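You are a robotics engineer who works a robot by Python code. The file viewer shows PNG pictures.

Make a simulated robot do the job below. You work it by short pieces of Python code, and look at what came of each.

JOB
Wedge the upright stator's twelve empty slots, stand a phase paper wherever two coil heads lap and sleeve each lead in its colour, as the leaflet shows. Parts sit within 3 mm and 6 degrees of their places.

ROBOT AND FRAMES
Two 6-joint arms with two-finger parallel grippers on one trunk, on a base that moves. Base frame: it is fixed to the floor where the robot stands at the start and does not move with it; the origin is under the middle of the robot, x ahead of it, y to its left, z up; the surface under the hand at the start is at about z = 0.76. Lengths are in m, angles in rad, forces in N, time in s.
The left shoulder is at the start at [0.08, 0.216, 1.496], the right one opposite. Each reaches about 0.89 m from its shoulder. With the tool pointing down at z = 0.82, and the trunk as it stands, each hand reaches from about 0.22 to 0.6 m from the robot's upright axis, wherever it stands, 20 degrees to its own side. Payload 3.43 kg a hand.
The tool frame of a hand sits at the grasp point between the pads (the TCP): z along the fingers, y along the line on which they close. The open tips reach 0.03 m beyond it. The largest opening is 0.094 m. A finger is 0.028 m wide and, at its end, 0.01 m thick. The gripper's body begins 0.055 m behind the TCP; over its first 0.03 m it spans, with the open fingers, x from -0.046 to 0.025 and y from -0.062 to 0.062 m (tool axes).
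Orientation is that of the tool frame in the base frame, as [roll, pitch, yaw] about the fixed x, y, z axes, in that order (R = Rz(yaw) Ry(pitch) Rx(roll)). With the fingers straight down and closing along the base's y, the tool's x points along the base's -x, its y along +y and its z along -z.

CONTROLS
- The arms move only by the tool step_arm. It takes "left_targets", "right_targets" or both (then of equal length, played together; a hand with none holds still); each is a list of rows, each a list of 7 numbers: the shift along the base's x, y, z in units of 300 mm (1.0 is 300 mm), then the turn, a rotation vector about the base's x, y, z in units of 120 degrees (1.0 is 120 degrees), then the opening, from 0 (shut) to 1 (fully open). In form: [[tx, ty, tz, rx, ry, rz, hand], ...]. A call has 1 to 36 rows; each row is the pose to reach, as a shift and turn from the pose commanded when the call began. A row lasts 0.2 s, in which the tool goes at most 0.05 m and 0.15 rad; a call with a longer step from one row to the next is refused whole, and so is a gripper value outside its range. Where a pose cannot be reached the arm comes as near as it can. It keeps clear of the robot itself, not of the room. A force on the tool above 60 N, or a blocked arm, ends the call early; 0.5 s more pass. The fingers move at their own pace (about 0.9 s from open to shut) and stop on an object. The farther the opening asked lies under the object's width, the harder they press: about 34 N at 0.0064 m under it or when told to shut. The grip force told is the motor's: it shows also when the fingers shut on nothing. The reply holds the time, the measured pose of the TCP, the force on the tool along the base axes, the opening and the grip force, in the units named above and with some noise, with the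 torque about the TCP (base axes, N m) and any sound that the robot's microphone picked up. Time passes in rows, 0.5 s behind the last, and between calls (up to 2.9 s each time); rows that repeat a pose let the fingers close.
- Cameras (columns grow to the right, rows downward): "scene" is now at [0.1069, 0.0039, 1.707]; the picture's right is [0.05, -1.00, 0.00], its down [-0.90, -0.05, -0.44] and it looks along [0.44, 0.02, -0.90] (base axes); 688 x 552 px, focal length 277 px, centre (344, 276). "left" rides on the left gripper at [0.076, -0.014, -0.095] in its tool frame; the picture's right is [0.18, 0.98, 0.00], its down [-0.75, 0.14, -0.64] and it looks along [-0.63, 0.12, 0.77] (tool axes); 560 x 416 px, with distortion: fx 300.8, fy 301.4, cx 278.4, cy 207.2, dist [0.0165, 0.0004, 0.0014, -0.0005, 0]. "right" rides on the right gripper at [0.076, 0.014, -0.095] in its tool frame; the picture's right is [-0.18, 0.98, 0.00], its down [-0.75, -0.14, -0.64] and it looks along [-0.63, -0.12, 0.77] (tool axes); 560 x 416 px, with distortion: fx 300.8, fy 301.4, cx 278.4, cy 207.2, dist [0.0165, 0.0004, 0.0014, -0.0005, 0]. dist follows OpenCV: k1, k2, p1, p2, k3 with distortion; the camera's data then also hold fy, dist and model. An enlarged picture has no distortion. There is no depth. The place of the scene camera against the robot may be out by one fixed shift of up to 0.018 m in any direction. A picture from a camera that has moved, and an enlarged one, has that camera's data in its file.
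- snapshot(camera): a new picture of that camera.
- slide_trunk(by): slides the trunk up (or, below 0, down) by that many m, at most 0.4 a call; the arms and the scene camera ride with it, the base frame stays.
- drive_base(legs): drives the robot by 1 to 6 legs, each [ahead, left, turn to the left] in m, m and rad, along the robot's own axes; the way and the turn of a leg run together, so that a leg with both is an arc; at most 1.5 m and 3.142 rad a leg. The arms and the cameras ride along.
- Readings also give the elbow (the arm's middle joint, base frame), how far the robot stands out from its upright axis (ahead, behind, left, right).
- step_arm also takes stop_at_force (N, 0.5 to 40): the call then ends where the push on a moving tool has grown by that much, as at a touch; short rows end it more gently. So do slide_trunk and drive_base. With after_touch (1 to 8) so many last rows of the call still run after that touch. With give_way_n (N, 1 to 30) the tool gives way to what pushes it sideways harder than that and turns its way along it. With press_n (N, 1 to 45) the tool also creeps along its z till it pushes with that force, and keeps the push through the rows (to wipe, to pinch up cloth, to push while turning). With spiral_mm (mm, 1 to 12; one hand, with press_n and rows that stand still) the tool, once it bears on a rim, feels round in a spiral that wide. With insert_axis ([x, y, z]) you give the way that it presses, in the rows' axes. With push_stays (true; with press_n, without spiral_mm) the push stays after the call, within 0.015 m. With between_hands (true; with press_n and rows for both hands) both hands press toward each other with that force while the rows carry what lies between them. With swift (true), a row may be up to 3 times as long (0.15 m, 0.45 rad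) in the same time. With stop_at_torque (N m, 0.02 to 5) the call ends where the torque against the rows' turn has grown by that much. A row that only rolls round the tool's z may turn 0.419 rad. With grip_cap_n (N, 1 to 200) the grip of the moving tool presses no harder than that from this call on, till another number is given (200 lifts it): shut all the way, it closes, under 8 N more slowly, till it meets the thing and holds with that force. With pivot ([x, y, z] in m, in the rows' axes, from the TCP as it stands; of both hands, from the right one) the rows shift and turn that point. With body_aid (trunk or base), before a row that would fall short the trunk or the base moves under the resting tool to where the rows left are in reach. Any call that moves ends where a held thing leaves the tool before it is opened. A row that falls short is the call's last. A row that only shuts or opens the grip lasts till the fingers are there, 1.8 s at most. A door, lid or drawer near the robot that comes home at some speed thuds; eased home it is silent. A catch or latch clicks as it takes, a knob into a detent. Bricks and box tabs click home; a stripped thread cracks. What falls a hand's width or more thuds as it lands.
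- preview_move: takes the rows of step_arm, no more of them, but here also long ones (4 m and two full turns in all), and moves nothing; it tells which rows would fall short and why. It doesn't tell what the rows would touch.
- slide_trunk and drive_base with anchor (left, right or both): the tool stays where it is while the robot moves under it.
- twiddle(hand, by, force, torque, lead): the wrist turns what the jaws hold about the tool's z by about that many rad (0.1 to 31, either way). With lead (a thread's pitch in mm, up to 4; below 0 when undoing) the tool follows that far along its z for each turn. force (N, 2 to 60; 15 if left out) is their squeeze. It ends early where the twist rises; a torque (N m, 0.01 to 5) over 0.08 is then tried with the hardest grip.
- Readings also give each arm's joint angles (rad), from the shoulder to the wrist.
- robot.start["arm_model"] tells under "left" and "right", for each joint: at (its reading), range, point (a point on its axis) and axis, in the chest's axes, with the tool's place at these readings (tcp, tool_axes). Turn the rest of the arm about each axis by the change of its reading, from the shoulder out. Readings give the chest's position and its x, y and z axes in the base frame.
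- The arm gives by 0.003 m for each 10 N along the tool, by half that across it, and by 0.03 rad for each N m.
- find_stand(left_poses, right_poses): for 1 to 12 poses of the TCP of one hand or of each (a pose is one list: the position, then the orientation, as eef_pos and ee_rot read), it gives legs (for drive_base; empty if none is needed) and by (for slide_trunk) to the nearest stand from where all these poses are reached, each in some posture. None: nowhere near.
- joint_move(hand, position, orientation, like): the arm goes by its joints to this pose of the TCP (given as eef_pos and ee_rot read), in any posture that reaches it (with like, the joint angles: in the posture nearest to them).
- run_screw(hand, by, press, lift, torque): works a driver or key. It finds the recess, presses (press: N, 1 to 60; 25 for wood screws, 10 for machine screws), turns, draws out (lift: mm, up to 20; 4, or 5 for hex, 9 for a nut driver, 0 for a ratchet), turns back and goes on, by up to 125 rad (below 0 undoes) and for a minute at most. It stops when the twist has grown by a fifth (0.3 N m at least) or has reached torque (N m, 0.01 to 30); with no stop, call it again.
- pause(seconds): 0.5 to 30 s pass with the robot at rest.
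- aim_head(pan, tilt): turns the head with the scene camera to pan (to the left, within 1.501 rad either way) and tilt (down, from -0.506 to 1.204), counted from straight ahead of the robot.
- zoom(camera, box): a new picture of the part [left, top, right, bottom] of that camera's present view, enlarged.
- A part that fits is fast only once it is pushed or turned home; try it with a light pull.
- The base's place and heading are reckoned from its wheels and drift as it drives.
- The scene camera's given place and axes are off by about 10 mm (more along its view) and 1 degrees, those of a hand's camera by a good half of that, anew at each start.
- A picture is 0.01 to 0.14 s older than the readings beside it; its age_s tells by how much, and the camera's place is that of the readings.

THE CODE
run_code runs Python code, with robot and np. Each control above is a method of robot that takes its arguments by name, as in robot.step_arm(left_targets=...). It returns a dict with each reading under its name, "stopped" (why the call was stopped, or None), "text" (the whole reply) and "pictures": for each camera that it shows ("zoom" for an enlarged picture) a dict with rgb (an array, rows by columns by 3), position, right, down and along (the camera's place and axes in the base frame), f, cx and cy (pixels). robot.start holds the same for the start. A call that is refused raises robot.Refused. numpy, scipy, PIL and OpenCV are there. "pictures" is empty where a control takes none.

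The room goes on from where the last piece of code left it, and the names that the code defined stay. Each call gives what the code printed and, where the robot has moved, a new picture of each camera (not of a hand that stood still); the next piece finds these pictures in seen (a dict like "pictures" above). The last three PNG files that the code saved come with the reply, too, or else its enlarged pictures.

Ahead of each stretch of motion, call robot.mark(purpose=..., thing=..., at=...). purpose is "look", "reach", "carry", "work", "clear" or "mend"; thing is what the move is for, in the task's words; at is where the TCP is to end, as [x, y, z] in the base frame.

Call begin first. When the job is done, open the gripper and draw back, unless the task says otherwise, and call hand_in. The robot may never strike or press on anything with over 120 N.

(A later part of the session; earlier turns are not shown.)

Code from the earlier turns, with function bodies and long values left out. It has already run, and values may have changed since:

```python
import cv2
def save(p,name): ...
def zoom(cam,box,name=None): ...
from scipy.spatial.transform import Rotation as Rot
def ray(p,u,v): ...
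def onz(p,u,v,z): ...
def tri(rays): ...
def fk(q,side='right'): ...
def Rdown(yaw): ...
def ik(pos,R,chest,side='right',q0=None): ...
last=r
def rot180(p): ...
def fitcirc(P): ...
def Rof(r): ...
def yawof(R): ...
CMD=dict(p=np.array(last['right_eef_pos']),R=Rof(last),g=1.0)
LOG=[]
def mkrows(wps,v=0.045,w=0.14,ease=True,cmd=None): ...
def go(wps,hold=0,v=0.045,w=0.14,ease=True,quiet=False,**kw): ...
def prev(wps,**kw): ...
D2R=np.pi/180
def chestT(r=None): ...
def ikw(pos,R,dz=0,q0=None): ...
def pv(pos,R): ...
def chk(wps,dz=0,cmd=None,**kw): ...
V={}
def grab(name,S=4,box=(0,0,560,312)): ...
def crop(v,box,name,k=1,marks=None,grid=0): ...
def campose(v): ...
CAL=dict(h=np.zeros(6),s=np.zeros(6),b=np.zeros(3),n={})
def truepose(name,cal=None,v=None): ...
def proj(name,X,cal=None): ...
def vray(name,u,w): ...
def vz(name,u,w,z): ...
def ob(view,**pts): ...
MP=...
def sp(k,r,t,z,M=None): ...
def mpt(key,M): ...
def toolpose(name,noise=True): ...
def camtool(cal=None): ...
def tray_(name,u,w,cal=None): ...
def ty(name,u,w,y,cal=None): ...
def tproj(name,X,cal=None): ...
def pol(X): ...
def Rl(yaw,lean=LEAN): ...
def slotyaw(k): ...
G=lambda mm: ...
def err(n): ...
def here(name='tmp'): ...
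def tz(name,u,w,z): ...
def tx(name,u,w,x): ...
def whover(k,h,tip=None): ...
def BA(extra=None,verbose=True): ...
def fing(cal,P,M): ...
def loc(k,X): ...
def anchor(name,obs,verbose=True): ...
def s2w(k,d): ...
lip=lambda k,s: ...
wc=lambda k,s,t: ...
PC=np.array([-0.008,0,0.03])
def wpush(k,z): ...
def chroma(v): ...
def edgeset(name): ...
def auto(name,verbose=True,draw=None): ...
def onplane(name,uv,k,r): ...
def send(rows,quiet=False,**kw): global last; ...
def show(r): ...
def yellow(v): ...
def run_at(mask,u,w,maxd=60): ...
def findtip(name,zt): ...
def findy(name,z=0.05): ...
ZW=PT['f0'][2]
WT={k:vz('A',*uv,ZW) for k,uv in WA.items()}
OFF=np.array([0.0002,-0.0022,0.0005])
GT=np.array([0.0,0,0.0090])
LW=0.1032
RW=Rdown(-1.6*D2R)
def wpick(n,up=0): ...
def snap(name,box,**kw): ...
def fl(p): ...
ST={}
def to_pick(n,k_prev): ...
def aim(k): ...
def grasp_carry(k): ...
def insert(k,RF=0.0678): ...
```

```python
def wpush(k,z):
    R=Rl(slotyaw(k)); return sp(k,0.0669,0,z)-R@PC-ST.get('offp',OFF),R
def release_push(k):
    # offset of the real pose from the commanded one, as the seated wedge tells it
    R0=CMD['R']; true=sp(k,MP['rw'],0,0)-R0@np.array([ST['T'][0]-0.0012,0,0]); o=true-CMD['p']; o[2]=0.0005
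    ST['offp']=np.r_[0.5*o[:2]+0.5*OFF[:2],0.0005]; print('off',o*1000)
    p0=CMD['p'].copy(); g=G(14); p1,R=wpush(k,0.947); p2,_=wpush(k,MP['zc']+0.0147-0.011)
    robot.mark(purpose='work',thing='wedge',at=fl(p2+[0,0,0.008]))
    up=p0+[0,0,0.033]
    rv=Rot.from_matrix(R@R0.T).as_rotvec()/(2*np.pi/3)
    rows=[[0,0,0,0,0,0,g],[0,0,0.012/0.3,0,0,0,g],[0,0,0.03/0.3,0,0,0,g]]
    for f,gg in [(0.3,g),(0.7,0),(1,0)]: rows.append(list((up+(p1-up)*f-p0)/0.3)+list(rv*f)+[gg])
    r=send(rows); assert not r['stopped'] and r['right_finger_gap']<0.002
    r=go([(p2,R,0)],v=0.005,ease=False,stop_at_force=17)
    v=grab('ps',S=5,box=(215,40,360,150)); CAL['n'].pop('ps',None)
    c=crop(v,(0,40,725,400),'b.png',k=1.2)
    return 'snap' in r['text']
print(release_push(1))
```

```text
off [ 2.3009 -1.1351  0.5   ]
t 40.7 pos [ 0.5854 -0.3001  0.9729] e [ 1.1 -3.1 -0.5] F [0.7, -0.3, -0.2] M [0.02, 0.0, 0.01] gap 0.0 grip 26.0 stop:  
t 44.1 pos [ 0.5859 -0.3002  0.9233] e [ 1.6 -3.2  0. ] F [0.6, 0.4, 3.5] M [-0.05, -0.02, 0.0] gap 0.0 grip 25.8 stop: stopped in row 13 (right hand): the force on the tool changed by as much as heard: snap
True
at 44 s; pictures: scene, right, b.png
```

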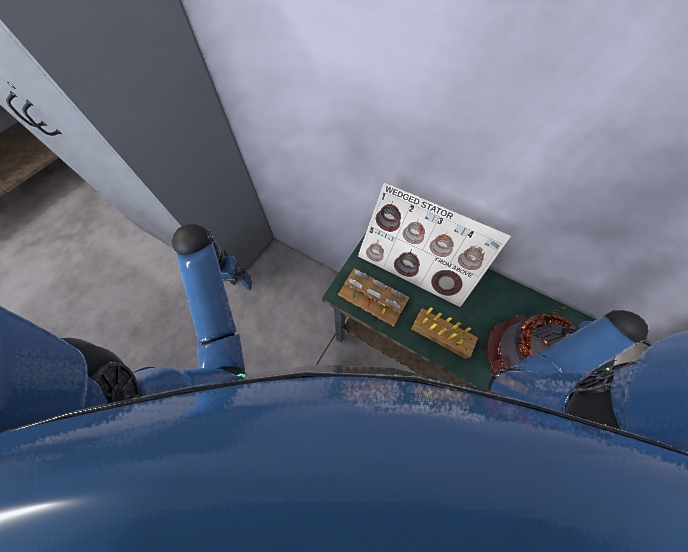

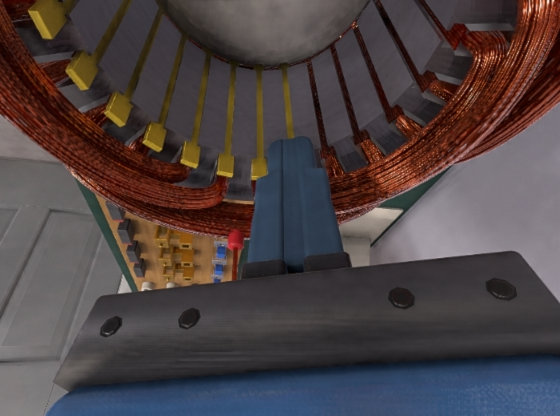

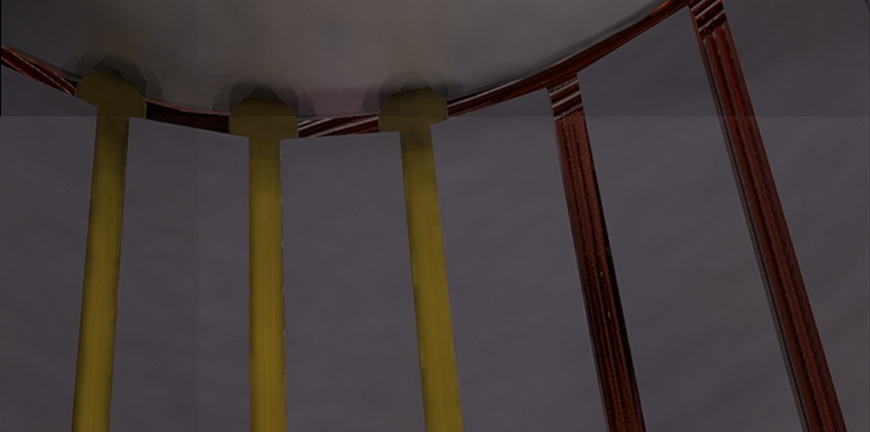

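```python
OFF=np.array([0.0014,-0.002,0.0003]); OFFB=np.array([0.002,-0.0006,-0.001]); OFFXY=np.r_[OFF[:2],0]; ST['xt']=0.0015
def wpick(n,up=0): return WT[n]+[0,0,up]-RW@GT-OFFB
def insert(k,RF=0.0678):
    L=ST['L']; d=s2w(k,[RF-L[0],-L[1],0]); tot=ST['hz']-0.9465+0.002
    zs=[0.0,0.002,0.005,0.008,0.012]; zs+=list(np.linspace(0.012,tot,int(np.ceil((tot-0.012)/0.005))+1)[1:])
    rows=[list((d-[0,0,z])/0.3)+[0,0,0,0] for z in zs]
    r=send(rows,stop_at_force=11)
    z=r['right_eef_pos'][2]; ok=z<0.953
    if not ok: print('INSERT STOPPED EARLY')
    return ok
def release_push(k):
    R0=CMD['R']; true=sp(k,MP['rw'],0,0)-R0@np.array([ST['T'][0]-0.0012,0,0]); o=true-CMD['p']; o[2]=0.0005
    ST['offp']=np.r_[0.5*o[:2]+0.5*OFF[:2],0.0005]; print('off',o*1000)
    p0=CMD['p'].copy(); g=G(14); p1,R=wpush(k,0.948); p2,_=wpush(k,MP['zc']+0.0147-0.014)
    robot.mark(purpose='work',thing='wedge',at=fl(p2+[0,0,0.014]))
    up=p0+[0,0,0.033]
    rv=Rot.from_matrix(R@R0.T).as_rotvec()/(2*np.pi/3)
    rows=[[0,0,0,0,0,0,g],[0,0,0.012/0.3,0,0,0,g],[0,0,0.03/0.3,0,0,0,g]]
    for f,gg in [(0.3,g),(0.7,0),(1,0)]: rows.append(list((up+(p1-up)*f-p0)/0.3)+list(rv*f)+[gg])
    r=send(rows); assert not r['stopped'] and r['right_finger_gap']<0.002
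    r=go([(p2,R,0)],v=0.005,ease=False,stop_at_force=17)
    v=snap('ps',[225,40,345,129]); crop(v,(0,0,560,260),'b.png')
    return 'snap' in r['text']
def cycle(n,k):
    to_pick(n,k-1); L=grasp_carry(k)
    assert 0.0015<L[2]<0.008 and abs(L[1])<0.005 and abs(L[0]-0.0678)<0.004
    assert insert(k)
    ok=release_push(k); print('slot',k,'snap',ok); assert ok
cycle('n1',2)
```

```text
rows 13 err 0.0000 j6 min -1.797 j4 min 1.44 j7 -0.10..0.59
t 47.3 pos [ 0.4753 -0.0268  0.8722] e [-0.9 -2.  -1.9] F [0.1, -0.5, 0.3] M [0.0, 0.02, 0.01] gap 0.0204 grip 0.0 stop:  
pick n1 dy 0.5 mm w 7.8 z [np.float64(0.87091568936559), 0.8722]
t 48.9 pos [ 0.4758 -0.0266  0.872 ] e [-0.4 -2.2 -2.1] F [0.1, 0.1, 0.2] M [0.0, -0.03, -0.05] gap 0.007 grip 34.5 stop:  
zt 0.11077573758732355
rows 11 err 0.0000 j6 min -1.995 j4 min 1.33 j7 -0.07..0.29
t 51.6 pos [ 0.6073 -0.3027  0.9929] e [ 0.9  2.  -3.7] F [-0.5, 0.1, -0.2] M [0.02, 0.03, 0.02] gap 0.007 grip 34.1 stop:  
hv auto n 99 14 med res 0.41 corr [ 0.4 -0.6 -0.4 -0.6 -3.4 -0.1]
slot 2 tip in tool [-0.001  -0.0004  0.1108] tip in slot [0.0677 0.0008 0.0015] tool-cmd [ 0.3703  1.3362 -2.7226] tilt [-4.6768 -4.3088 -0.3967]
Traceback (most recent call last):
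  File "code57", line 30, in <module>
    cycle('n1',2)
    ~~~~~^^^^^^^^
  File "code57", line 27, in cycle
    assert 0.0015<L[2]<0.008 and abs(L[1])<0.005 and abs(L[0]-0.0678)<0.004
           ^^^^^^^^^^^^^^^^^^^^^^^^^^^^^^^^^^^^^^^^^^^^^^^^^^^^^^^^^^^^^^^^
AssertionError
at 52 s; pictures: scene, right, a.png
```

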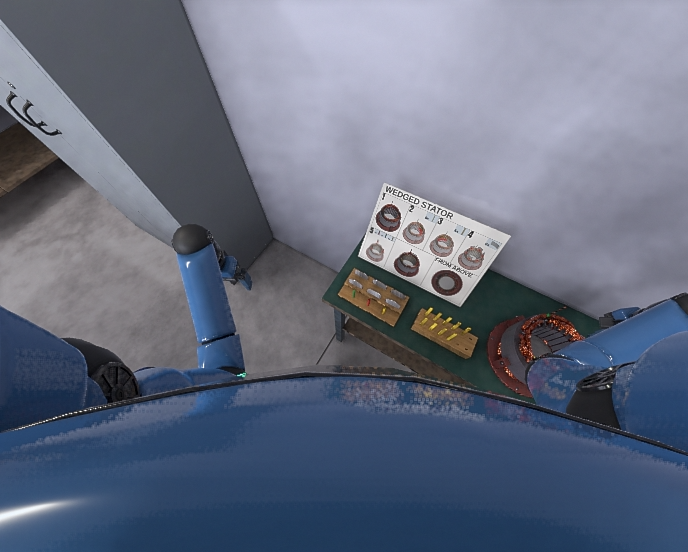

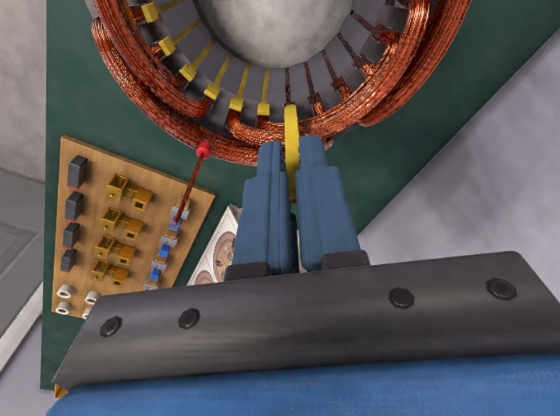

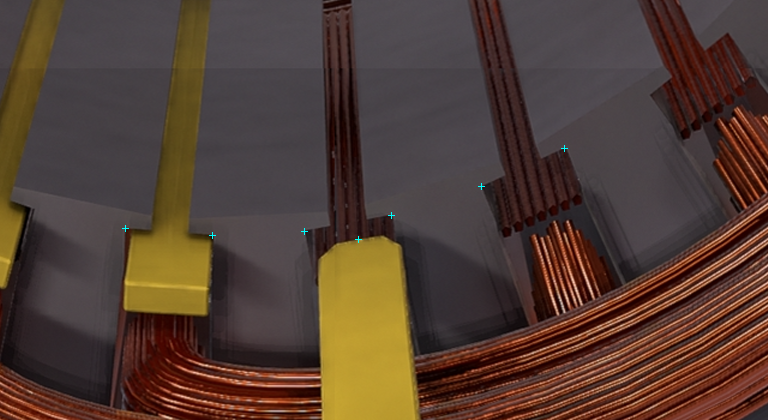

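```python
OFF=np.array([0.0007,0.0,-0.002]); OFFXY=np.r_[OFF[:2],0]
assert insert(2)
print(release_push(2))
```

```text
t 54.5 pos [ 0.6059 -0.307   0.9481] e [ 0.1 -1.7  0.9] F [0.2, 4.9, 7.8] M [0.21, -0.07, 0.01] gap 0.007 grip 34.4 stop:  
off [0.1024 1.2054 0.5   ]
t 58.0 pos [ 0.5991 -0.2952  0.9724] e [ 2.2 -2.4 -2. ] F [0.2, -0.6, 1.4] M [0.01, -0.04, 0.01] gap 0.0067 grip 33.5 stop:  
Traceback (most recent call last):
  File "code58", line 4, in <module>
    print(release_push(2))
          ~~~~~~~~~~~~^^^
  File "code57", line 21, in release_push
    r=send(rows); assert not r['stopped'] and r['right_finger_gap']<0.002
                         ^^^^^^^^^^^^^^^^^^^^^^^^^^^^^^^^^^^^^^^^^^^^^^^^
AssertionError
at 58 s; pictures: scene, right
```

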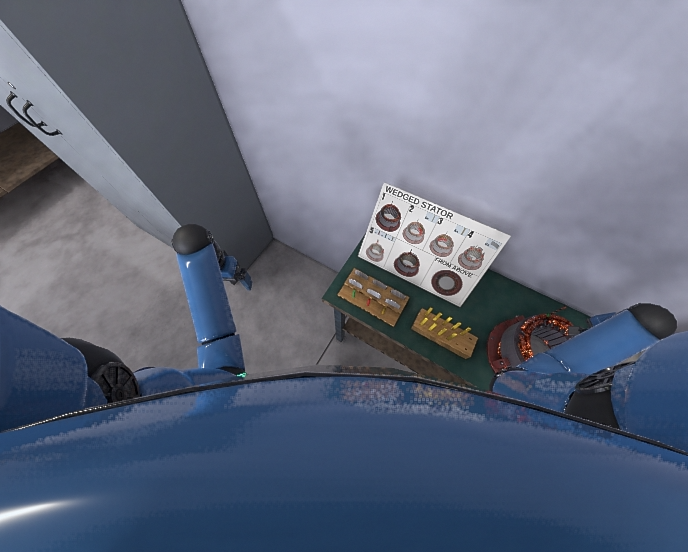

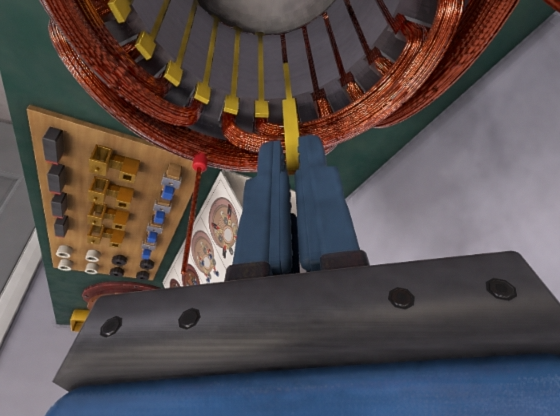

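```python
v=grab('X',S=5,box=(215,20,370,220)); CAL['n'].pop('X',None); auto('X'); p,R=toolpose('X'); print('PC',loc(2,p+R@PC))
crop(v,(0,0,775,1000),'a.png',grid=50,marks=[proj('X',sp(2,0.0669,t,MP['zc']+z))[0] for z in (0.055,0.06,0.065,0.07,-0.04,-0.045,-0.05) for t in (0,)])
```

```text
X auto n 84 11 med res 0.44 corr [ 0.2 -0.6  1.6 -0.7 -0.1  0.6]
PC [ 0.0683 -0.0009  0.0634]
at 58 s; pictures: a.png
```

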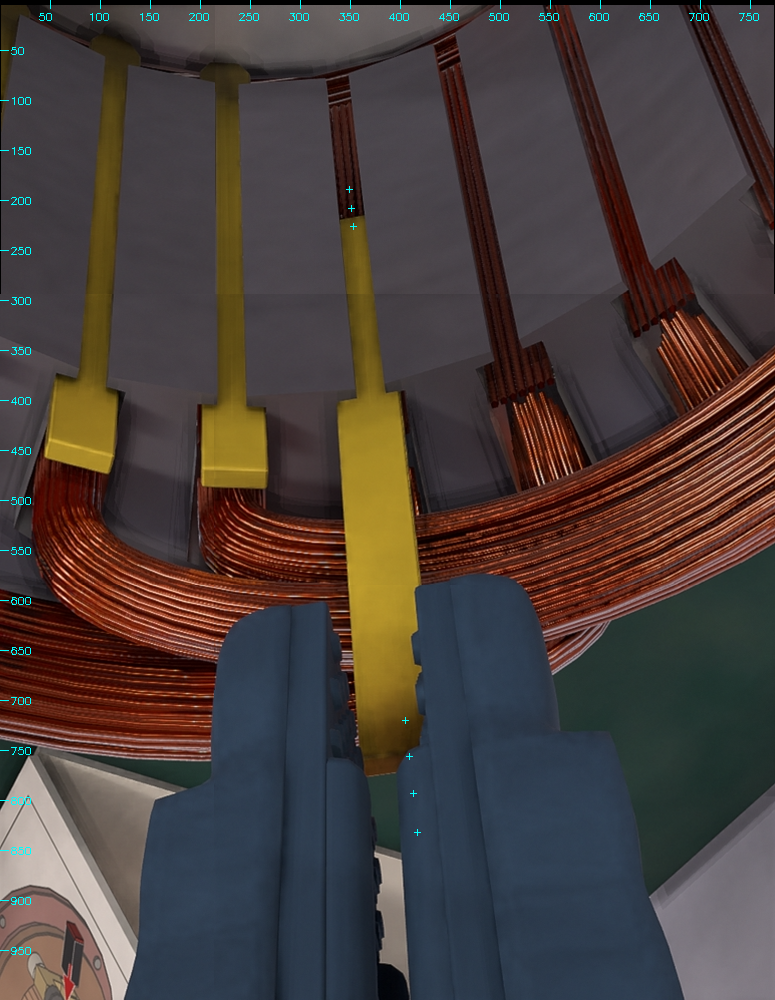

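```python
robot.mark(purpose='mend',thing='wedge',at=fl(CMD['p']+[0,0,0.007]))
d=list((s2w(2,[-0.001,0.0009,0.007]))/0.3)
r=send([[0,0,0,0,0,0,G(13)],d+[0,0,0,G(13)],d+[0,0,0,G(13)],d+[0,0,0,0]])
assert r['right_finger_gap']<0.002
p2=np.r_[CMD['p'][:2],CMD['p'][2]-0.007-0.0634+0.0147-0.016]
robot.mark(purpose='work',thing='wedge',at=fl(p2+[0,0,0.014]))
r=go([(p2,CMD['R'],0)],v=0.005,ease=False,stop_at_force=17)
v=snap('ps',[225,40,345,129]); crop(v,(0,0,560,260),'b.png')
```

```text
t 60.1 pos [ 0.5966 -0.2926  0.9786] e [-0.5 -1.1 -2.8] F [0.5, 0.1, -0.1] M [0.0, 0.01, -0.01] gap 0.0 grip 26.3 stop:  
t 63.7 pos [ 0.5978 -0.2933  0.9243] e [ 0.7 -1.8  0. ] F [0.0, 0.9, 2.7] M [0.0, -0.06, 0.01] gap 0.0 grip 26.4 stop: stopped in row 15 (right hand): the force on the tool changed by as much as heard: snap
at 64 s; pictures: scene, right, b.png
```

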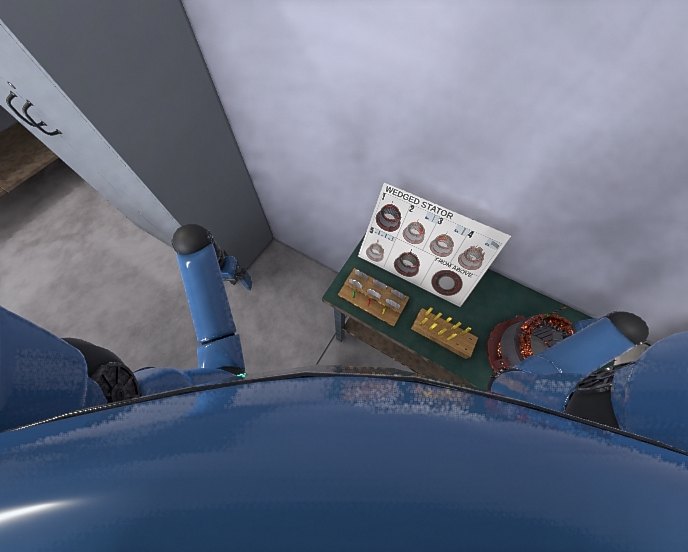

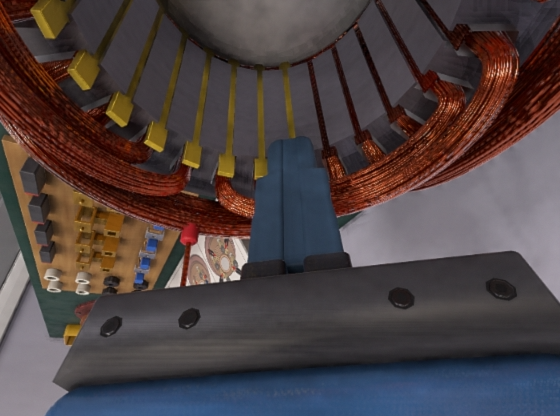

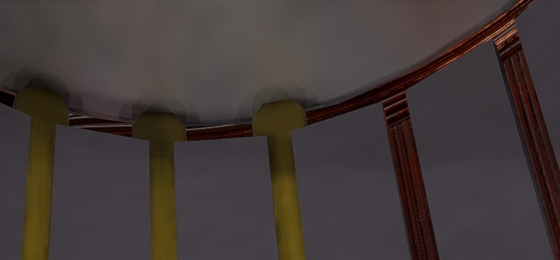

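```python
OFF=np.array([0.0008,-0.0012,0.0]); OFFB=np.array([0.001,-0.0014,-0.0015]); OFFXY=np.array([0.001,-0.002,0]); ST['xt']=0.0012
def grasp_carry(k):
    pc=CMD['p']+RW@[0,ST['dy'],0]
    row=list((pc-CMD['p'])/0.3)+[0,0,0]
    r=send(([row+[G(15)]] if abs(ST['dy'])>0.001 else [])+[row+[0],row+[0]]); ST['zs'].append(r['right_eef_pos'][2])
    assert 0.005<r['right_finger_gap']<0.009
    ST['zt']=np.mean(ST['zs'])-ZW+LW; ez=np.mean(ST['zs'])-CMD['p'][2]; print('zt',ST['zt'],'ez',ez)
    R=Rdown(slotyaw(k)); y1=slotyaw(k); h=sp(k,0.0675,0,MP['zc']+0.005)-R@np.array([ST.get('xt',0.0012),0,ST['zt']])-np.r_[OFF[:2],ez]; p=CMD['p']; zc_=min(0.9195+ST['zt']-ez,1.032)
    wp=[(p+[0,0,0.042],RW,0),(p+[0.008,-0.012,0.10],Rdown(y1*0.1),0),(np.array([0.555,-0.133,zc_]),Rdown(y1*0.45),0)]
    if k<5: wp.append((np.array([0.567,-0.2,zc_]),Rdown(y1*0.7),0)); wp.append((h+s2w(k,[-0.006,0,0.02]),R,0))
    else: wp.append((np.r_[(h+s2w(k,[-0.006,0,0]))[:2],zc_-(0.004 if k<7 else 0.001)],R,0))
    wp+=[(h+s2w(k,[-0.0005,0,0.008]),R,0),(h,R,0)]
    assert chk(wp)<0.001
    robot.mark(purpose='carry',thing='wedge',at=fl(h-[0,0,0.054])); r=go(wp); assert not r['stopped']
    return aim(k)
def release_push(k):
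    R0=CMD['R']; true=sp(k,MP['rw'],0,0)-R0@np.array([ST['T'][0]-0.0012,0,0]); o=true-CMD['p']
    ST['offp']=np.r_[0.3*o[:2]+0.7*OFFXY[:2],0.0]; print('off',o[:2]*1000)
    p0=CMD['p'].copy(); top=p0[2]+0.001-(ST['zt']-LW); g=G(14); p1,R=wpush(k,top+0.016); p2,_=wpush(k,MP['zc']+0.0147-0.014)
    robot.mark(purpose='work',thing='wedge',at=fl(p2+[0,0,0.014]))
    up=p0+[0,0,0.039]
    rv=Rot.from_matrix(R@R0.T).as_rotvec()/(2*np.pi/3)
    rows=[[0,0,0,0,0,0,g],[0,0,0.015/0.3,0,0,0,g],[0,0,0.035/0.3,0,0,0,g]]
    for f,gg in [(0.3,g),(0.7,0),(1,0)]: rows.append(list((up+(p1-up)*f-p0)/0.3)+list(rv*f)+[gg])
    r=send(rows); assert not r['stopped'] and r['right_finger_gap']<0.002
    r=go([(p2,R,0)],v=0.005,ease=False,stop_at_force=17)
    v=snap('ps',[225,40,345,129]); crop(v,(0,0,560,260),'b.png')
    return 'snap' in r['text']
def cycle(n,k):
    to_pick(n,k-1); L=grasp_carry(k)
    assert 0.001<L[2]<0.009 and abs(L[1])<0.005 and abs(L[0]-0.0678)<0.004
    assert insert(k)
    ok=release_push(k); print('slot',k,'snap',ok); assert ok
cycle('f1',3)
```

```text
rows 11 err 0.0000 j6 min -1.795 j4 min 1.43 j7 -0.14..0.32
t 66.5 pos [ 0.5201 -0.0289  0.8741] e [ 3.4 -4.  -0.5] F [-1.3, -0.2, -0.4] M [-0.03, 0.01, 0.02] gap 0.0198 grip 0.0 stop:  
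pick f1 dy 1.0 mm w 8.3 z [np.float64(0.8749444774908817), 0.8741]
t 67.4 pos [ 0.5189 -0.0279  0.874 ] e [ 2.2 -4.  -0.6] F [0.5, 0.5, 1.1] M [0.01, -0.01, 0.0] gap 0.0068 grip 34.2 stop:  
zt 0.1134186669624208 ez -0.00028133303757915673
rows 11 err 0.0000 j6 min -2.004 j4 min 1.33 j7 -0.07..0.06
t 70.1 pos [ 0.6192 -0.2927  0.9958] e [-0.5 -0.  -4.5] F [-0.1, -0.8, 0.2] M [-0.01, 0.0, -0.02] gap 0.0069 grip 34.0 stop:  
hv auto n 92 12 med res 0.36 corr [-0.6 -1.6  0.1  1.3 -2.4  1.3]
slot 3 tip in tool [ 0.0093 -0.0005  0.1134] tip in slot [ 0.0581 -0.0003  0.0003] tool-cmd [-0.8858 -0.2419 -4.9496] tilt [-0.1594 -6.7273  2.1122]
Traceback (most recent call last):
  File "code61", line 35, in <module>
    cycle('f1',3)
    ~~~~~^^^^^^^^
  File "code61", line 32, in cycle
    assert 0.001<L[2]<0.009 and abs(L[1])<0.005 and abs(L[0]-0.0678)<0.004
           ^^^^^^^^^^^^^^^^^^^^^^^^^^^^^^^^^^^^^^^^^^^^^^^^^^^^^^^^^^^^^^^
AssertionError
at 70 s; pictures: scene, right, a.png
```

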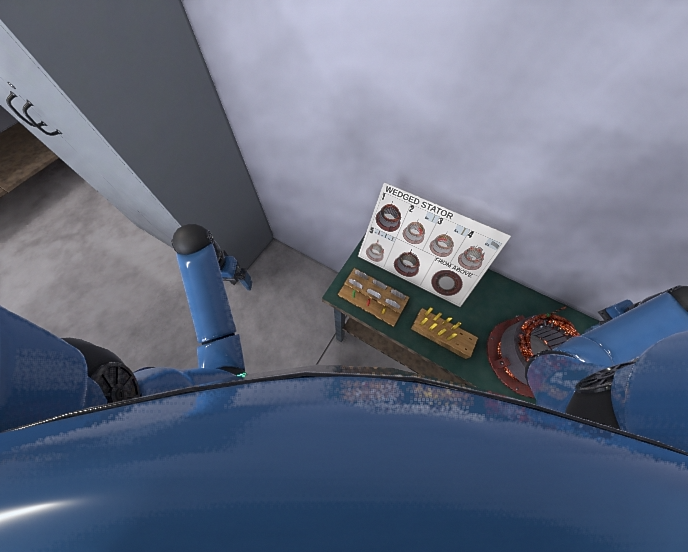

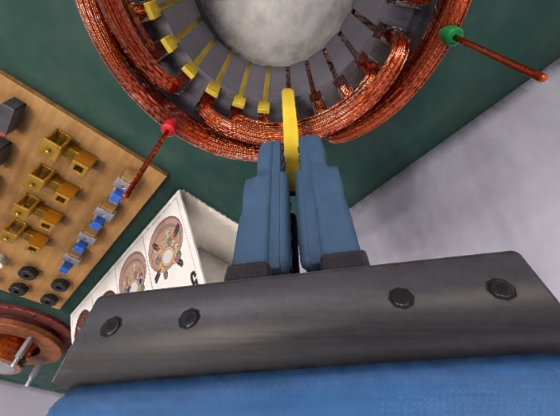

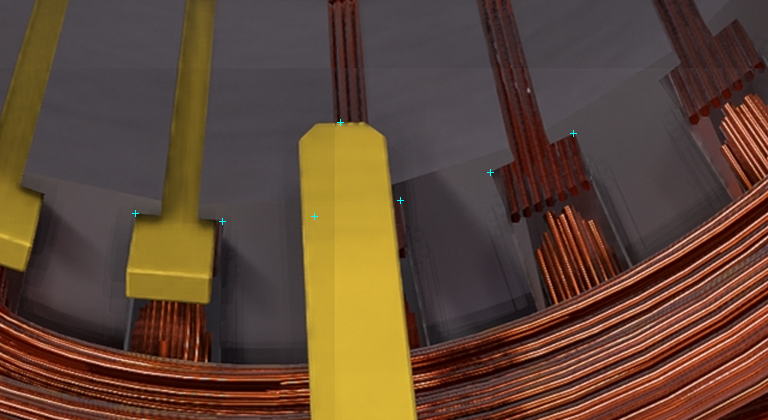

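```python
for c,r in LOG[-14:]: print(r['clock'],r['chest position'],r['trunk travel left (down, up)'],np.round((np.array(r['right_eef_pos'])-c['p'])*1000,1),r['right_joint angles'],r['robot x, y, heading'])
print(last['text'])
v=grab('X',S=6,box=(240,60,333,215)); 
a=crop(v,(150,100,450,930),None,k=1.3,grid=50); b=crop(V['F'],(150,220,450,1050),None,k=1.3,grid=50)
save(np.hstack([a,b]),'a.png'); crop(V['pk'],(0,0,560,416),'b.png')
```

```text
35.1 [0.0413, 0.1589, 1.4955] [-0.827, 0.013] [ 1.1 -1.3 -0.1] [1.161, 0.414, 0.0, 1.346, 0.002, -1.756, 0.511] [0.0423, 0.1609, 0.469]
38.6 [0.0411, 0.1588, 1.4955] [-0.827, 0.013] [ 1.7 -2.5  0. ] [1.162, 0.408, 0.0, 1.196, -0.002, -1.602, 0.51] [0.0423, 0.1609, 0.469]
40.7 [0.0414, 0.1582, 1.4955] [-0.827, 0.013] [ 1.1 -3.1 -0.5] [1.086, 0.223, 0.0, 1.531, -0.145, -1.531, 0.576] [0.0423, 0.1609, 0.469]
44.1 [0.0408, 0.159, 1.4954] [-0.827, 0.013] [ 1.6 -3.2  0. ] [1.08, 0.225, 0.0, 1.37, -0.154, -1.368, 0.606] [0.0424, 0.1608, 0.469]
47.3 [0.0409, 0.1587, 1.4955] [-0.827, 0.013] [-0.9 -2.  -1.9] [0.576, -0.232, 0.0, 1.737, 0.0, -1.503, -0.082] [0.0423, 0.1609, 0.469]
48.9 [0.0412, 0.1587, 1.4955] [-0.827, 0.013] [-0.4 -2.2 -2.1] [0.574, -0.232, 0.0, 1.735, 0.0, -1.503, -0.08] [0.0423, 0.1609, 0.469]
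51.6 [0.0412, 0.159, 1.4955] [-0.827, 0.013] [ 0.9  2.  -3.7] [1.124, 0.421, 0.0, 1.326, -0.002, -1.745, 0.286] [0.0423, 0.1609, 0.469]
54.5 [0.0407, 0.1609, 1.4958] [-0.827, 0.013] [ 0.1 -1.7  0.9] [1.133, 0.428, 0.0, 1.168, 0.003, -1.592, 0.278] [0.0423, 0.161, 0.469]
58.0 [0.0421, 0.1587, 1.4962] [-0.827, 0.013] [ 2.2 -2.4 -2. ] [1.091, 0.232, 0.0, 1.517, -0.077, -1.503, 0.314] [0.0423, 0.1609, 0.469]
60.1 [0.0418, 0.159, 1.4962] [-0.827, 0.013] [-0.5 -1.1 -2.8] [1.086, 0.223, 0.0, 1.545, -0.082, -1.515, 0.318] [0.0423, 0.1609, 0.469]
63.7 [0.0404, 0.1605, 1.4954] [-0.827, 0.013] [ 0.7 -1.8  0. ] [1.087, 0.222, 0.0, 1.372, -0.082, -1.332, 0.328] [0.0424, 0.1608, 0.469]
66.5 [0.0409, 0.16, 1.4955] [-0.827, 0.013] [ 3.4 -4.  -0.5] [0.564, -0.113, 0.0, 1.637, -0.003, -1.522, -0.065] [0.0423, 0.1609, 0.469]
67.4 [0.0421, 0.158, 1.4947] [-0.827, 0.013] [ 2.2 -4.  -0.6] [0.562, -0.117, 0.0, 1.639, -0.003, -1.522, -0.061] [0.0423, 0.1609, 0.469]
70.1 [0.0419, 0.158, 1.4947] [-0.827, 0.013] [-0.5 -0.  -4.5] [1.094, 0.431, 0.0, 1.314, 0.002, -1.744, 0.052] [0.0423, 0.1609, 0.469]
clock: 70.1
left_eef_pos: [0.2527, 0.6463, 0.9997]
left_ee_rot: [-3.141, -0.001, -2.673]
left_force: [0.5, 0.0, -0.7]
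left_moment: [0.01, 0.01, 0.0]
left_finger_gap: 0.0941
left_grasp_force: 0.1
left_joint angles: [0.361, 0.007, 0.0, 1.904, 0.0, -1.911, -0.36]
left_elbow: [0.0425, 0.415, 1.1358]
right_eef_pos: [0.6192, -0.2927, 0.9958]
right_ee_rot: [3.141, 0.003, 2.463]
right_force: [-0.1, -0.8, 0.2]
right_moment: [-0.01, 0.0, -0.02]
right_finger_gap: 0.0069
right_grasp_force: 34.0
right_joint angles: [1.094, 0.431, 0.0, 1.314, 0.002, -1.744, 0.052]
right_elbow: [0.3602, -0.1059, 1.1824]
right joints allow a turn about the tool's z of: [2.793, -2.967]
trunk travel left (down, up): [-0.827, 0.013]
robot x, y, heading: [0.0423, 0.1609, 0.469]
stands out: [0.458, 0.403, 0.402, 0.715]
chest position: [0.0419, 0.158, 1.4947]
chest axes: [[0.8924, 0.4512, 0.0], [-0.4512, 0.8924, -0.0001], [0.0, 0.0001, 1.0]]
head pan, tilt: [0.051, 1.115]
at 70 s; pictures: a.png, b.png
```

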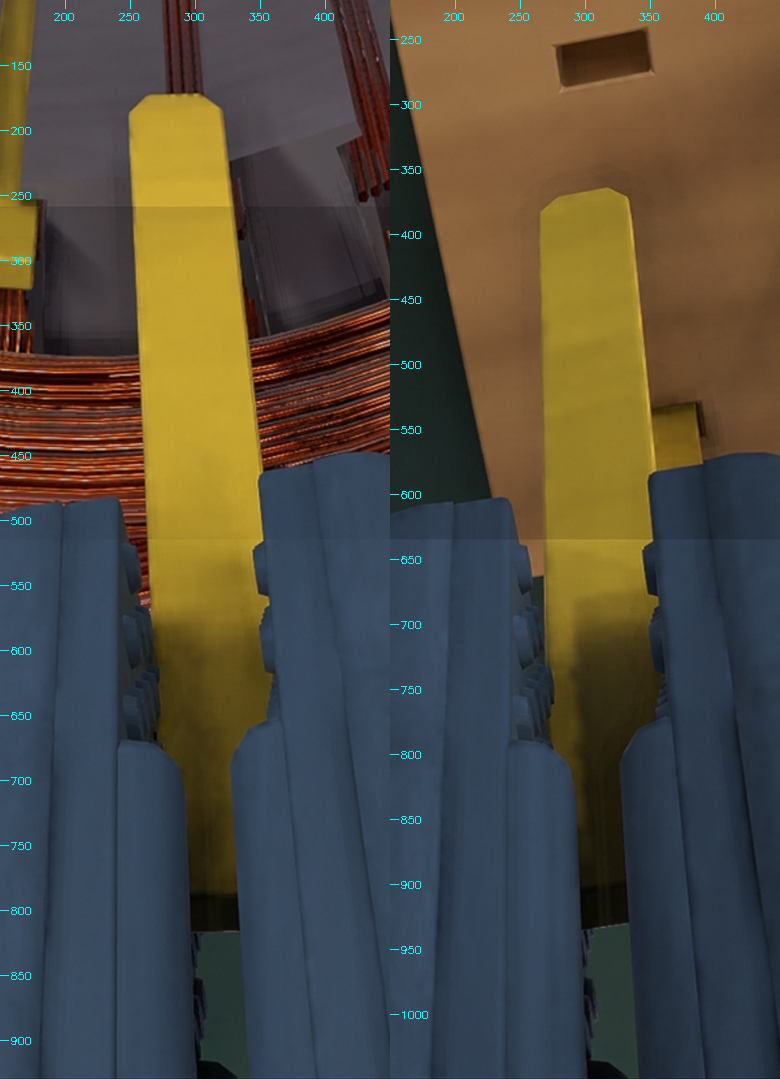

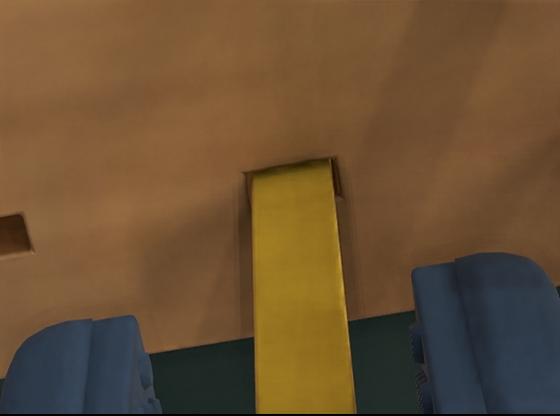

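```python
zt=ST['zt']; top=tz('X',315,785,zt-LW); tip=tz('X',285.5,171.5,zt)
a=tz('X',249.5,185.5,zt-0.004); b=tz('X',321.5,183,zt-0.004); a0=tz('F',266,383,0.1075); b0=tz('F',333,373,0.1075)
tw=np.arctan2(b[0]-a[0],b[1]-a[1]); print(top,tip,a,b,np.degrees(tw),np.degrees(np.arctan2(b0[0]-a0[0],b0[1]-a0[1])), tz('F',315,903,0.0083),tz('F',299,367,0.1115))
zw_=np.array([tip[0]+0.0005-top[0],0,LW]); zw_/=np.linalg.norm(zw_); yw=np.array([np.sin(tw),np.cos(tw),0]); yw-=zw_*(yw@zw_); yw/=np.linalg.norm(yw)
RWT=np.c_[np.cross(yw,zw_),yw,zw_]; print(np.degrees(Rot.from_matrix(RWT).as_rotvec()))
k=3; Rn=Rdown(slotyaw(k))@RWT.T
p,R=toolpose('hv'); o=p-CMD['p']; pn=sp(k,0.0675,0,MP['zc']+0.005)-Rn@tip-np.r_[o[:2],-0.003]
robot.mark(purpose='mend',thing='wedge',at=fl(pn))
Rm=Rot.from_rotvec(0.4*Rot.from_matrix(Rn@CMD['R'].T).as_rotvec()).as_matrix()@CMD['R']
tipnow=CMD['p']+CMD['R']@tip
rows=[]
for Rx,px in [(Rm,tipnow+[0,0,0.005]-Rm@tip),(Rn,pn+s2w(k,[-0.002,0,0.002])),(Rn,pn)]:
    rows.append(list((px-CMD['p'])/0.3)+list(Rot.from_matrix(Rx@CMD['R'].T).as_rotvec()/(2*np.pi/3))+[0])
send(rows); aim(3)
```

```text
[-0.0008 -0.0012  0.0102] [ 0.0093 -0.0002  0.1134] [ 0.0098 -0.0042  0.1094] [0.0086 0.0037 0.1094] -8.416188671276707 -1.7594986736376832 [ 0.0007 -0.001   0.0083] [0.0012 0.     0.1115]
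[0.4291 5.863  8.3653]
t 71.2 pos [ 0.6188 -0.292   1.0001] e [ 0.3 -0.5 -3.3] F [0.5, 0.1, 0.3] M [-0.01, -0.05, -0.02] gap 0.0069 grip 34.2 stop:  
hv auto n 48 12 med res 0.41 corr [-0.2 -1.5 -0.1 -0.3 -0.1 -1. ]
slot 3 tip in tool [ 0.0094 -0.0003  0.1134] tip in slot [0.068  0.0007 0.005 ] tool-cmd [-0.3044 -0.4626 -3.0406] tilt [ 4.4212 -3.2968  1.6498]
at 71 s; pictures: scene, right, a.png
```

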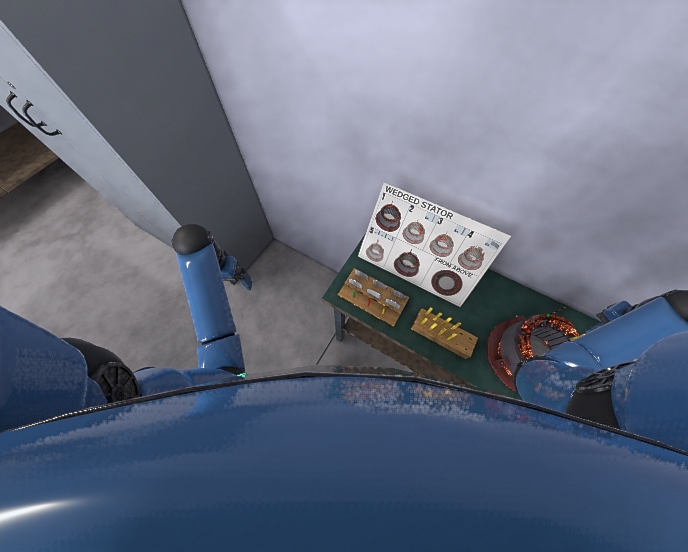

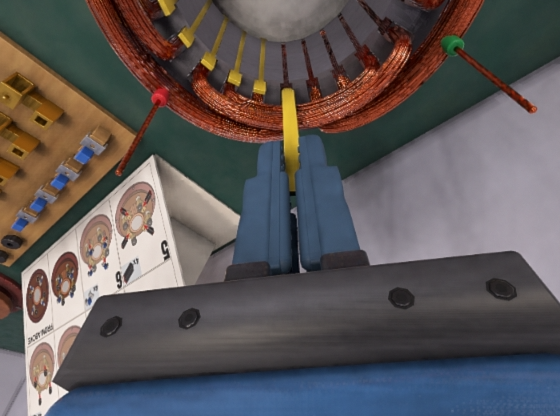

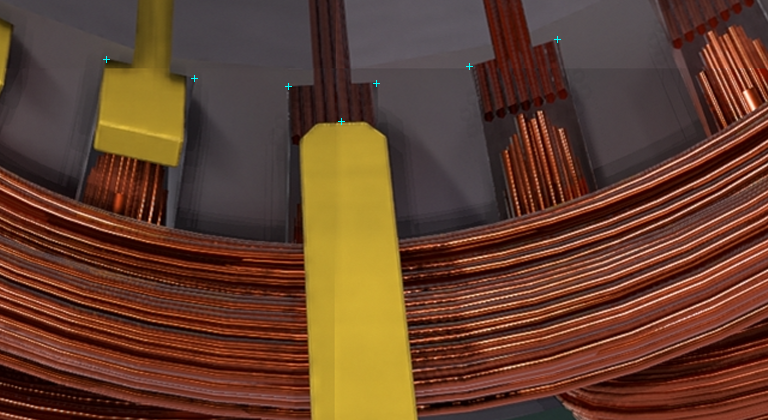

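```python
robot.mark(purpose='carry',thing='wedge',at=fl(CMD['p']-[0,0,0.054]))
assert insert(3)
ST['T']=np.array([-0.002,0,0.11])
print(release_push(3))
```

```text
t 74.5 pos [ 0.6185 -0.294   0.9464] e [ 0.6 -2.  -1.1] F [-2.0, 1.9, 6.3] M [0.29, 0.21, -0.02] gap 0.0069 grip 34.0 stop:  
off [-0.4793 -0.012 ]
t 77.2 pos [ 0.6088 -0.2831  0.979 ] e [ 2.3 -1.5 -2.2] F [-0.1, -0.6, -0.8] M [0.01, -0.01, 0.0] gap 0.0001 grip 26.9 stop:  
t 80.7 pos [ 0.608  -0.2835  0.9234] e [ 1.5 -1.9  0. ] F [-0.8, 1.4, 0.6] M [0.01, -0.03, 0.04] gap 0.0001 grip 26.2 stop: stopped in row 15 (right hand): the force on the tool changed by as much as heard: snap
True
at 81 s; pictures: scene, right, b.png
```

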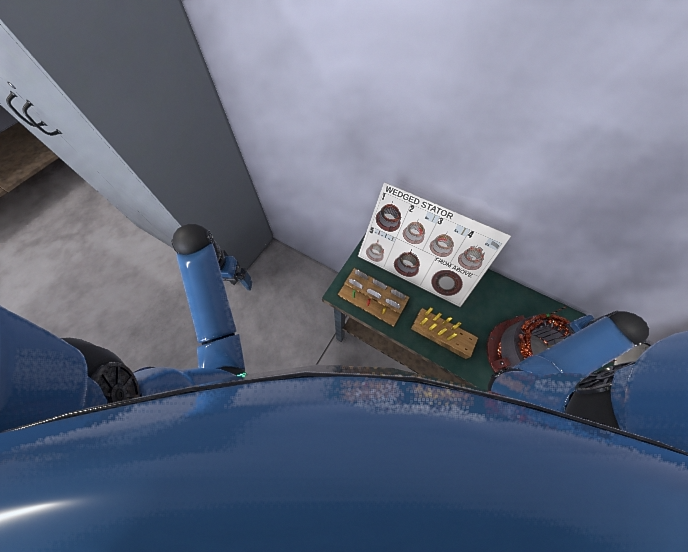

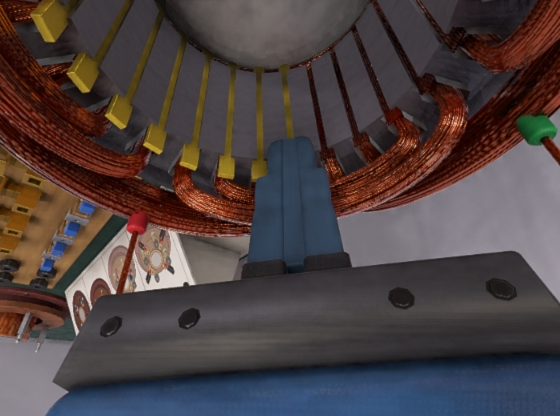

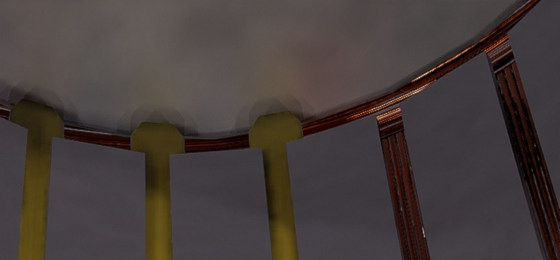

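```python
def rz(name,u,w):
    o,d=vray(name,u,w); zs=np.linspace(0.875,0.93,60); P=o+d*((zs-o[2])/d[2])[:,None]
    return np.hypot(P[:,0]-MP['cx'],P[:,1]-MP['cy']),zs,pol(P[30])[1]
def plotrz(S,name):
    im=np.full((660,720,3),255,np.uint8); f=lambda R,z:(int((R-0.06)*12000),int((0.93-z)*12000))
    for R in np.arange(0.06,0.121,0.005): cv2.line(im,f(R,0.875),f(R,0.93),(220,220,220)); cv2.putText(im,'%d'%round(R*1000),(f(R,0)[0]+2,650),0,0.4,(0,0,0))
    for z in np.arange(0.875,0.931,0.005): cv2.line(im,f(0.06,z),f(0.12,z),(220,220,220)); cv2.putText(im,'%d'%round(z*1000),(2,f(0,z)[1]-2),0,0.4,(0,0,0))
    for nm,uv,col in S:
        R,z,th=rz(nm,*uv); cv2.polylines(im,[np.array([f(a,b) for a,b in zip(R,z)])],False,col); print(nm,uv,th,end='; ')
    save(im,name)
r_,b_=(220,0,0),(0,0,220)
S=[('G',(760,701),b_),('G',(620,828),b_),('G',(600,585),r_),('G',(560,678),r_),('C',(838,72),r_),('C',(850,1033),r_),('C',(880,1088),b_),('C',(420,440),r_),('C',(343,450),r_),('C',(328,450),b_),('C',(231,470),b_),('C',(1330,500),r_),('C',(1420,500),r_),('C',(1437,460),b_),('C',(1506,440),b_),('B',(500,871),r_),('B',(600,930),r_),('B',(520,826),b_),('B',(450,822),b_),('SA',(300,60),b_),('SA',(500,110),r_),('SA',(640,280),b_)]
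plotrz(S,'a.png')
crop(V['B'],(400,700,850,1100),'b.png',k=2,grid=20)
```

```text
G (760, 701) 357.6; G (620, 828) 348.2; G (600, 585) 344.3; G (560, 678) 342.6; C (838, 72) 277.0; C (850, 1033) 90.7; C (880, 1088) 94.4; C (420, 440) 342.0; C (343, 450) 345.9; C (328, 450) 346.3; C (231, 470) 350.5; C (1330, 500) 196.4; C (1420, 500) 194.3; C (1437, 460) 198.0; C (1506, 440) 198.2; B (500, 871) 205.6; B (600, 930) 182.1; B (520, 826) 205.9; B (450, 822) 216.0; SA (300, 60) 138.5; SA (500, 110) 78.3; SA (640, 280) 22.3;
at 81 s; pictures: a.png, b.png
```

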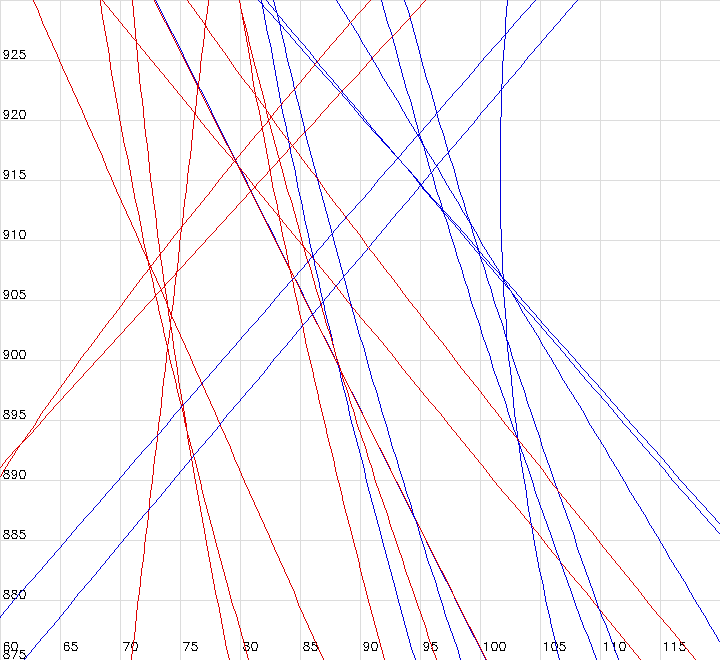

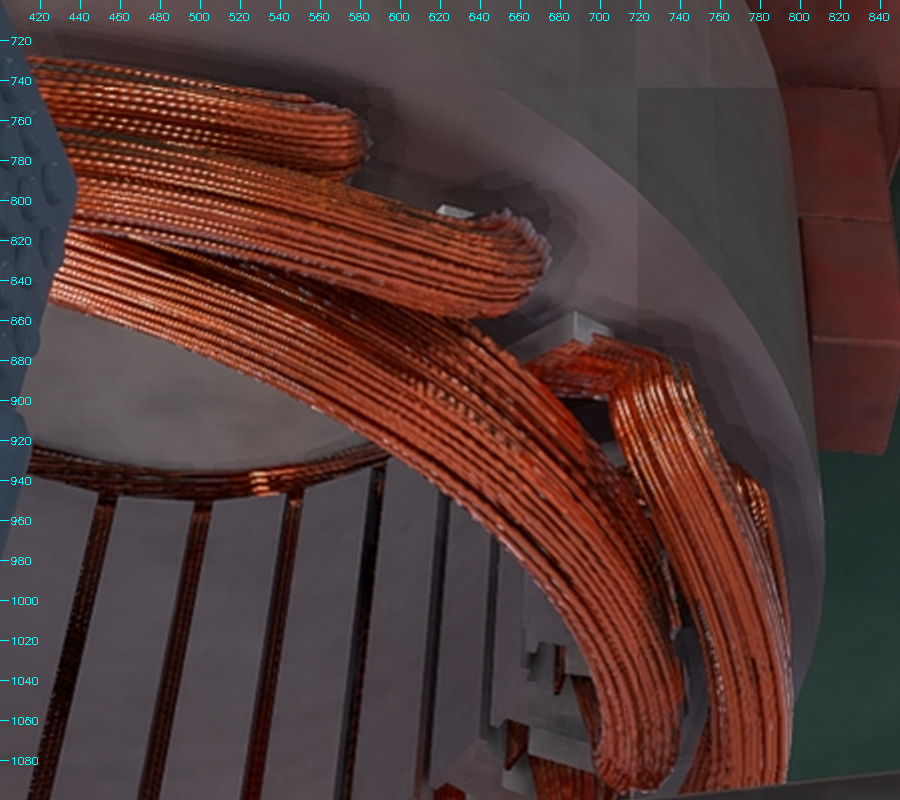

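```python
robot.mark(purpose='clear',thing='wedge',at=fl(CMD['p']+[0,0,0.012]))
r=robot.slide_trunk(by=0.012); last=r; print(r['chest position'],r['right_eef_pos'],r['trunk travel left (down, up)']); CMD['p']=CMD['p']+[0,0,0.012]
GT=np.array([0.0,0,0.008])
def grasp_carry(k):
    pc=CMD['p']+RW@[0,ST['dy'],0]
    row=list((pc-CMD['p'])/0.3)+[0,0,0]
    r=send(([row+[G(15)]] if abs(ST['dy'])>0.001 else [])+[row+[0],row+[0]]); ST['zs'].append(r['right_eef_pos'][2])
    assert 0.005<r['right_finger_gap']<0.009
    ST['zt']=np.mean(ST['zs'])-ZW+LW; ez=np.mean(ST['zs'])-CMD['p'][2]; print('zt',ST['zt'],'ez',ez)
    R=Rdown(slotyaw(k)); y1=slotyaw(k); h=sp(k,0.0675,0,MP['zc']+0.0065)-R@np.array([ST.get('xt',0.0012),0,ST['zt']])-np.r_[OFF[:2],-0.002]; p=CMD['p']; zc_=1.043
    wp=[(p+[0,0,0.045],RW,0),(p+[0.008,-0.012,0.11],Rdown(y1*0.1),0),(np.array([0.565,-0.112,zc_-0.003]),Rdown(y1*0.45),0),(np.array([0.571,-0.15,zc_]),Rdown(y1*0.65),0)]
    if k<5: wp.append((np.array([0.58,-0.205,zc_]),Rdown(y1*0.8),0)); wp.append((h+s2w(k,[-0.008,0,0.025]),R,0))
    else: wp.append((np.r_[(h+s2w(k,[-0.008,0,0]))[:2],zc_-(0.004 if k<7 else 0.001)],R,0))
    wp+=[(h+s2w(k,[-0.001,0,0.010]),R,0),(h,R,0)]
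    assert chk(wp,v=0.04)<0.001
    robot.mark(purpose='carry',thing='wedge',at=fl(h-[0,0,0.054])); r=go(wp,v=0.04); assert not r['stopped']
    return aim(k)
def insert(k,RF=0.0678):
    L=ST['L']; d=s2w(k,[RF-L[0],-L[1],0]); tot=ST['hz']-0.9485+0.002
    zs=[0.0,0.002,0.005,0.008,0.012]; zs+=list(np.linspace(0.012,tot,int(np.ceil((tot-0.012)/0.005))+1)[1:])
    rows=[list((d-[0,0,z])/0.3)+[0,0,0,0] for z in zs]
    r=send(rows,stop_at_force=11)
    z=r['right_eef_pos'][2]; ok=z<0.955
    if not ok: print('INSERT STOPPED EARLY')
    return ok
def cycle(n,k):
    to_pick(n,k-1); L=grasp_carry(k)
    assert 0.001<L[2]<0.011 and abs(L[1])<0.005 and abs(L[0]-0.0678)<0.0045 and abs(ST['T'][0]-0.0012)<0.004
    assert insert(k)
    ok=release_push(k); print('slot',k,'snap',ok); assert ok
cycle('n2',4)
```

```text
[0.0411, 0.1588, 1.5055] [0.6072, -0.2846, 0.9352] [-0.839, 0.001]
rows 11 err 0.0000 j6 min -1.766 j4 min 1.44 j7 -0.20..0.07
t 84.3 pos [0.4766 0.0081 0.8733] e [-1.5  0.2 -0.3] F [0.2, -0.6, -0.7] M [0.01, 0.02, -0.02] gap 0.0191 grip 0.1 stop:  
pick n2 dy -0.7 mm w 7.9 z [np.float64(0.8707970803647663), 0.8733]
t 85.2 pos [0.4773 0.0066 0.8723] e [-0.8 -0.6 -1.3] F [-0.1, -0.4, 0.5] M [-0.01, 0.03, 0.01] gap 0.0072 grip 33.7 stop:  
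zt 0.1112028679203824 ez -0.0014971320796174359
rows 13 err 0.0000 j6 min -1.989 j4 min 1.29 j7 -0.18..0.05
t 88.3 pos [ 0.627  -0.2813  1.0012] e [-2.1 -3.9 -0.1] F [0.3, -0.1, -1.3] M [0.0, 0.03, 0.0] gap 0.0072 grip 34.1 stop:  
hv auto n 97 14 med res 0.37 corr [-0.4 -1.4  0.6  0.6 -2.5 -0.6]
slot 4 tip in tool [-0.0002 -0.0002  0.1112] tip in slot [ 0.0679 -0.003   0.0075] tool-cmd [-1.8175 -3.6325 -1.0068] tilt [ 2.526  -5.1289  2.3429]
t 90.2 pos [ 0.6317 -0.2771  0.993 ] e [ 1.6 -2.5  0. ] F [0.1, -0.7, 3.3] M [-0.03, 0.02, 0.01] gap 0.0072 grip 34.5 stop: stopped in row 7 (right hand): the force on the tool changed by as much as  
INSERT STOPPED EARLY
Traceback (most recent call last):
  File "code66", line 32, in <module>
    cycle('n2',4)
    ~~~~~^^^^^^^^
  File "code66", line 30, in cycle
    assert insert(k)
           ~~~~~~^^^
AssertionError
at 90 s; pictures: scene, right, left, a.png
```

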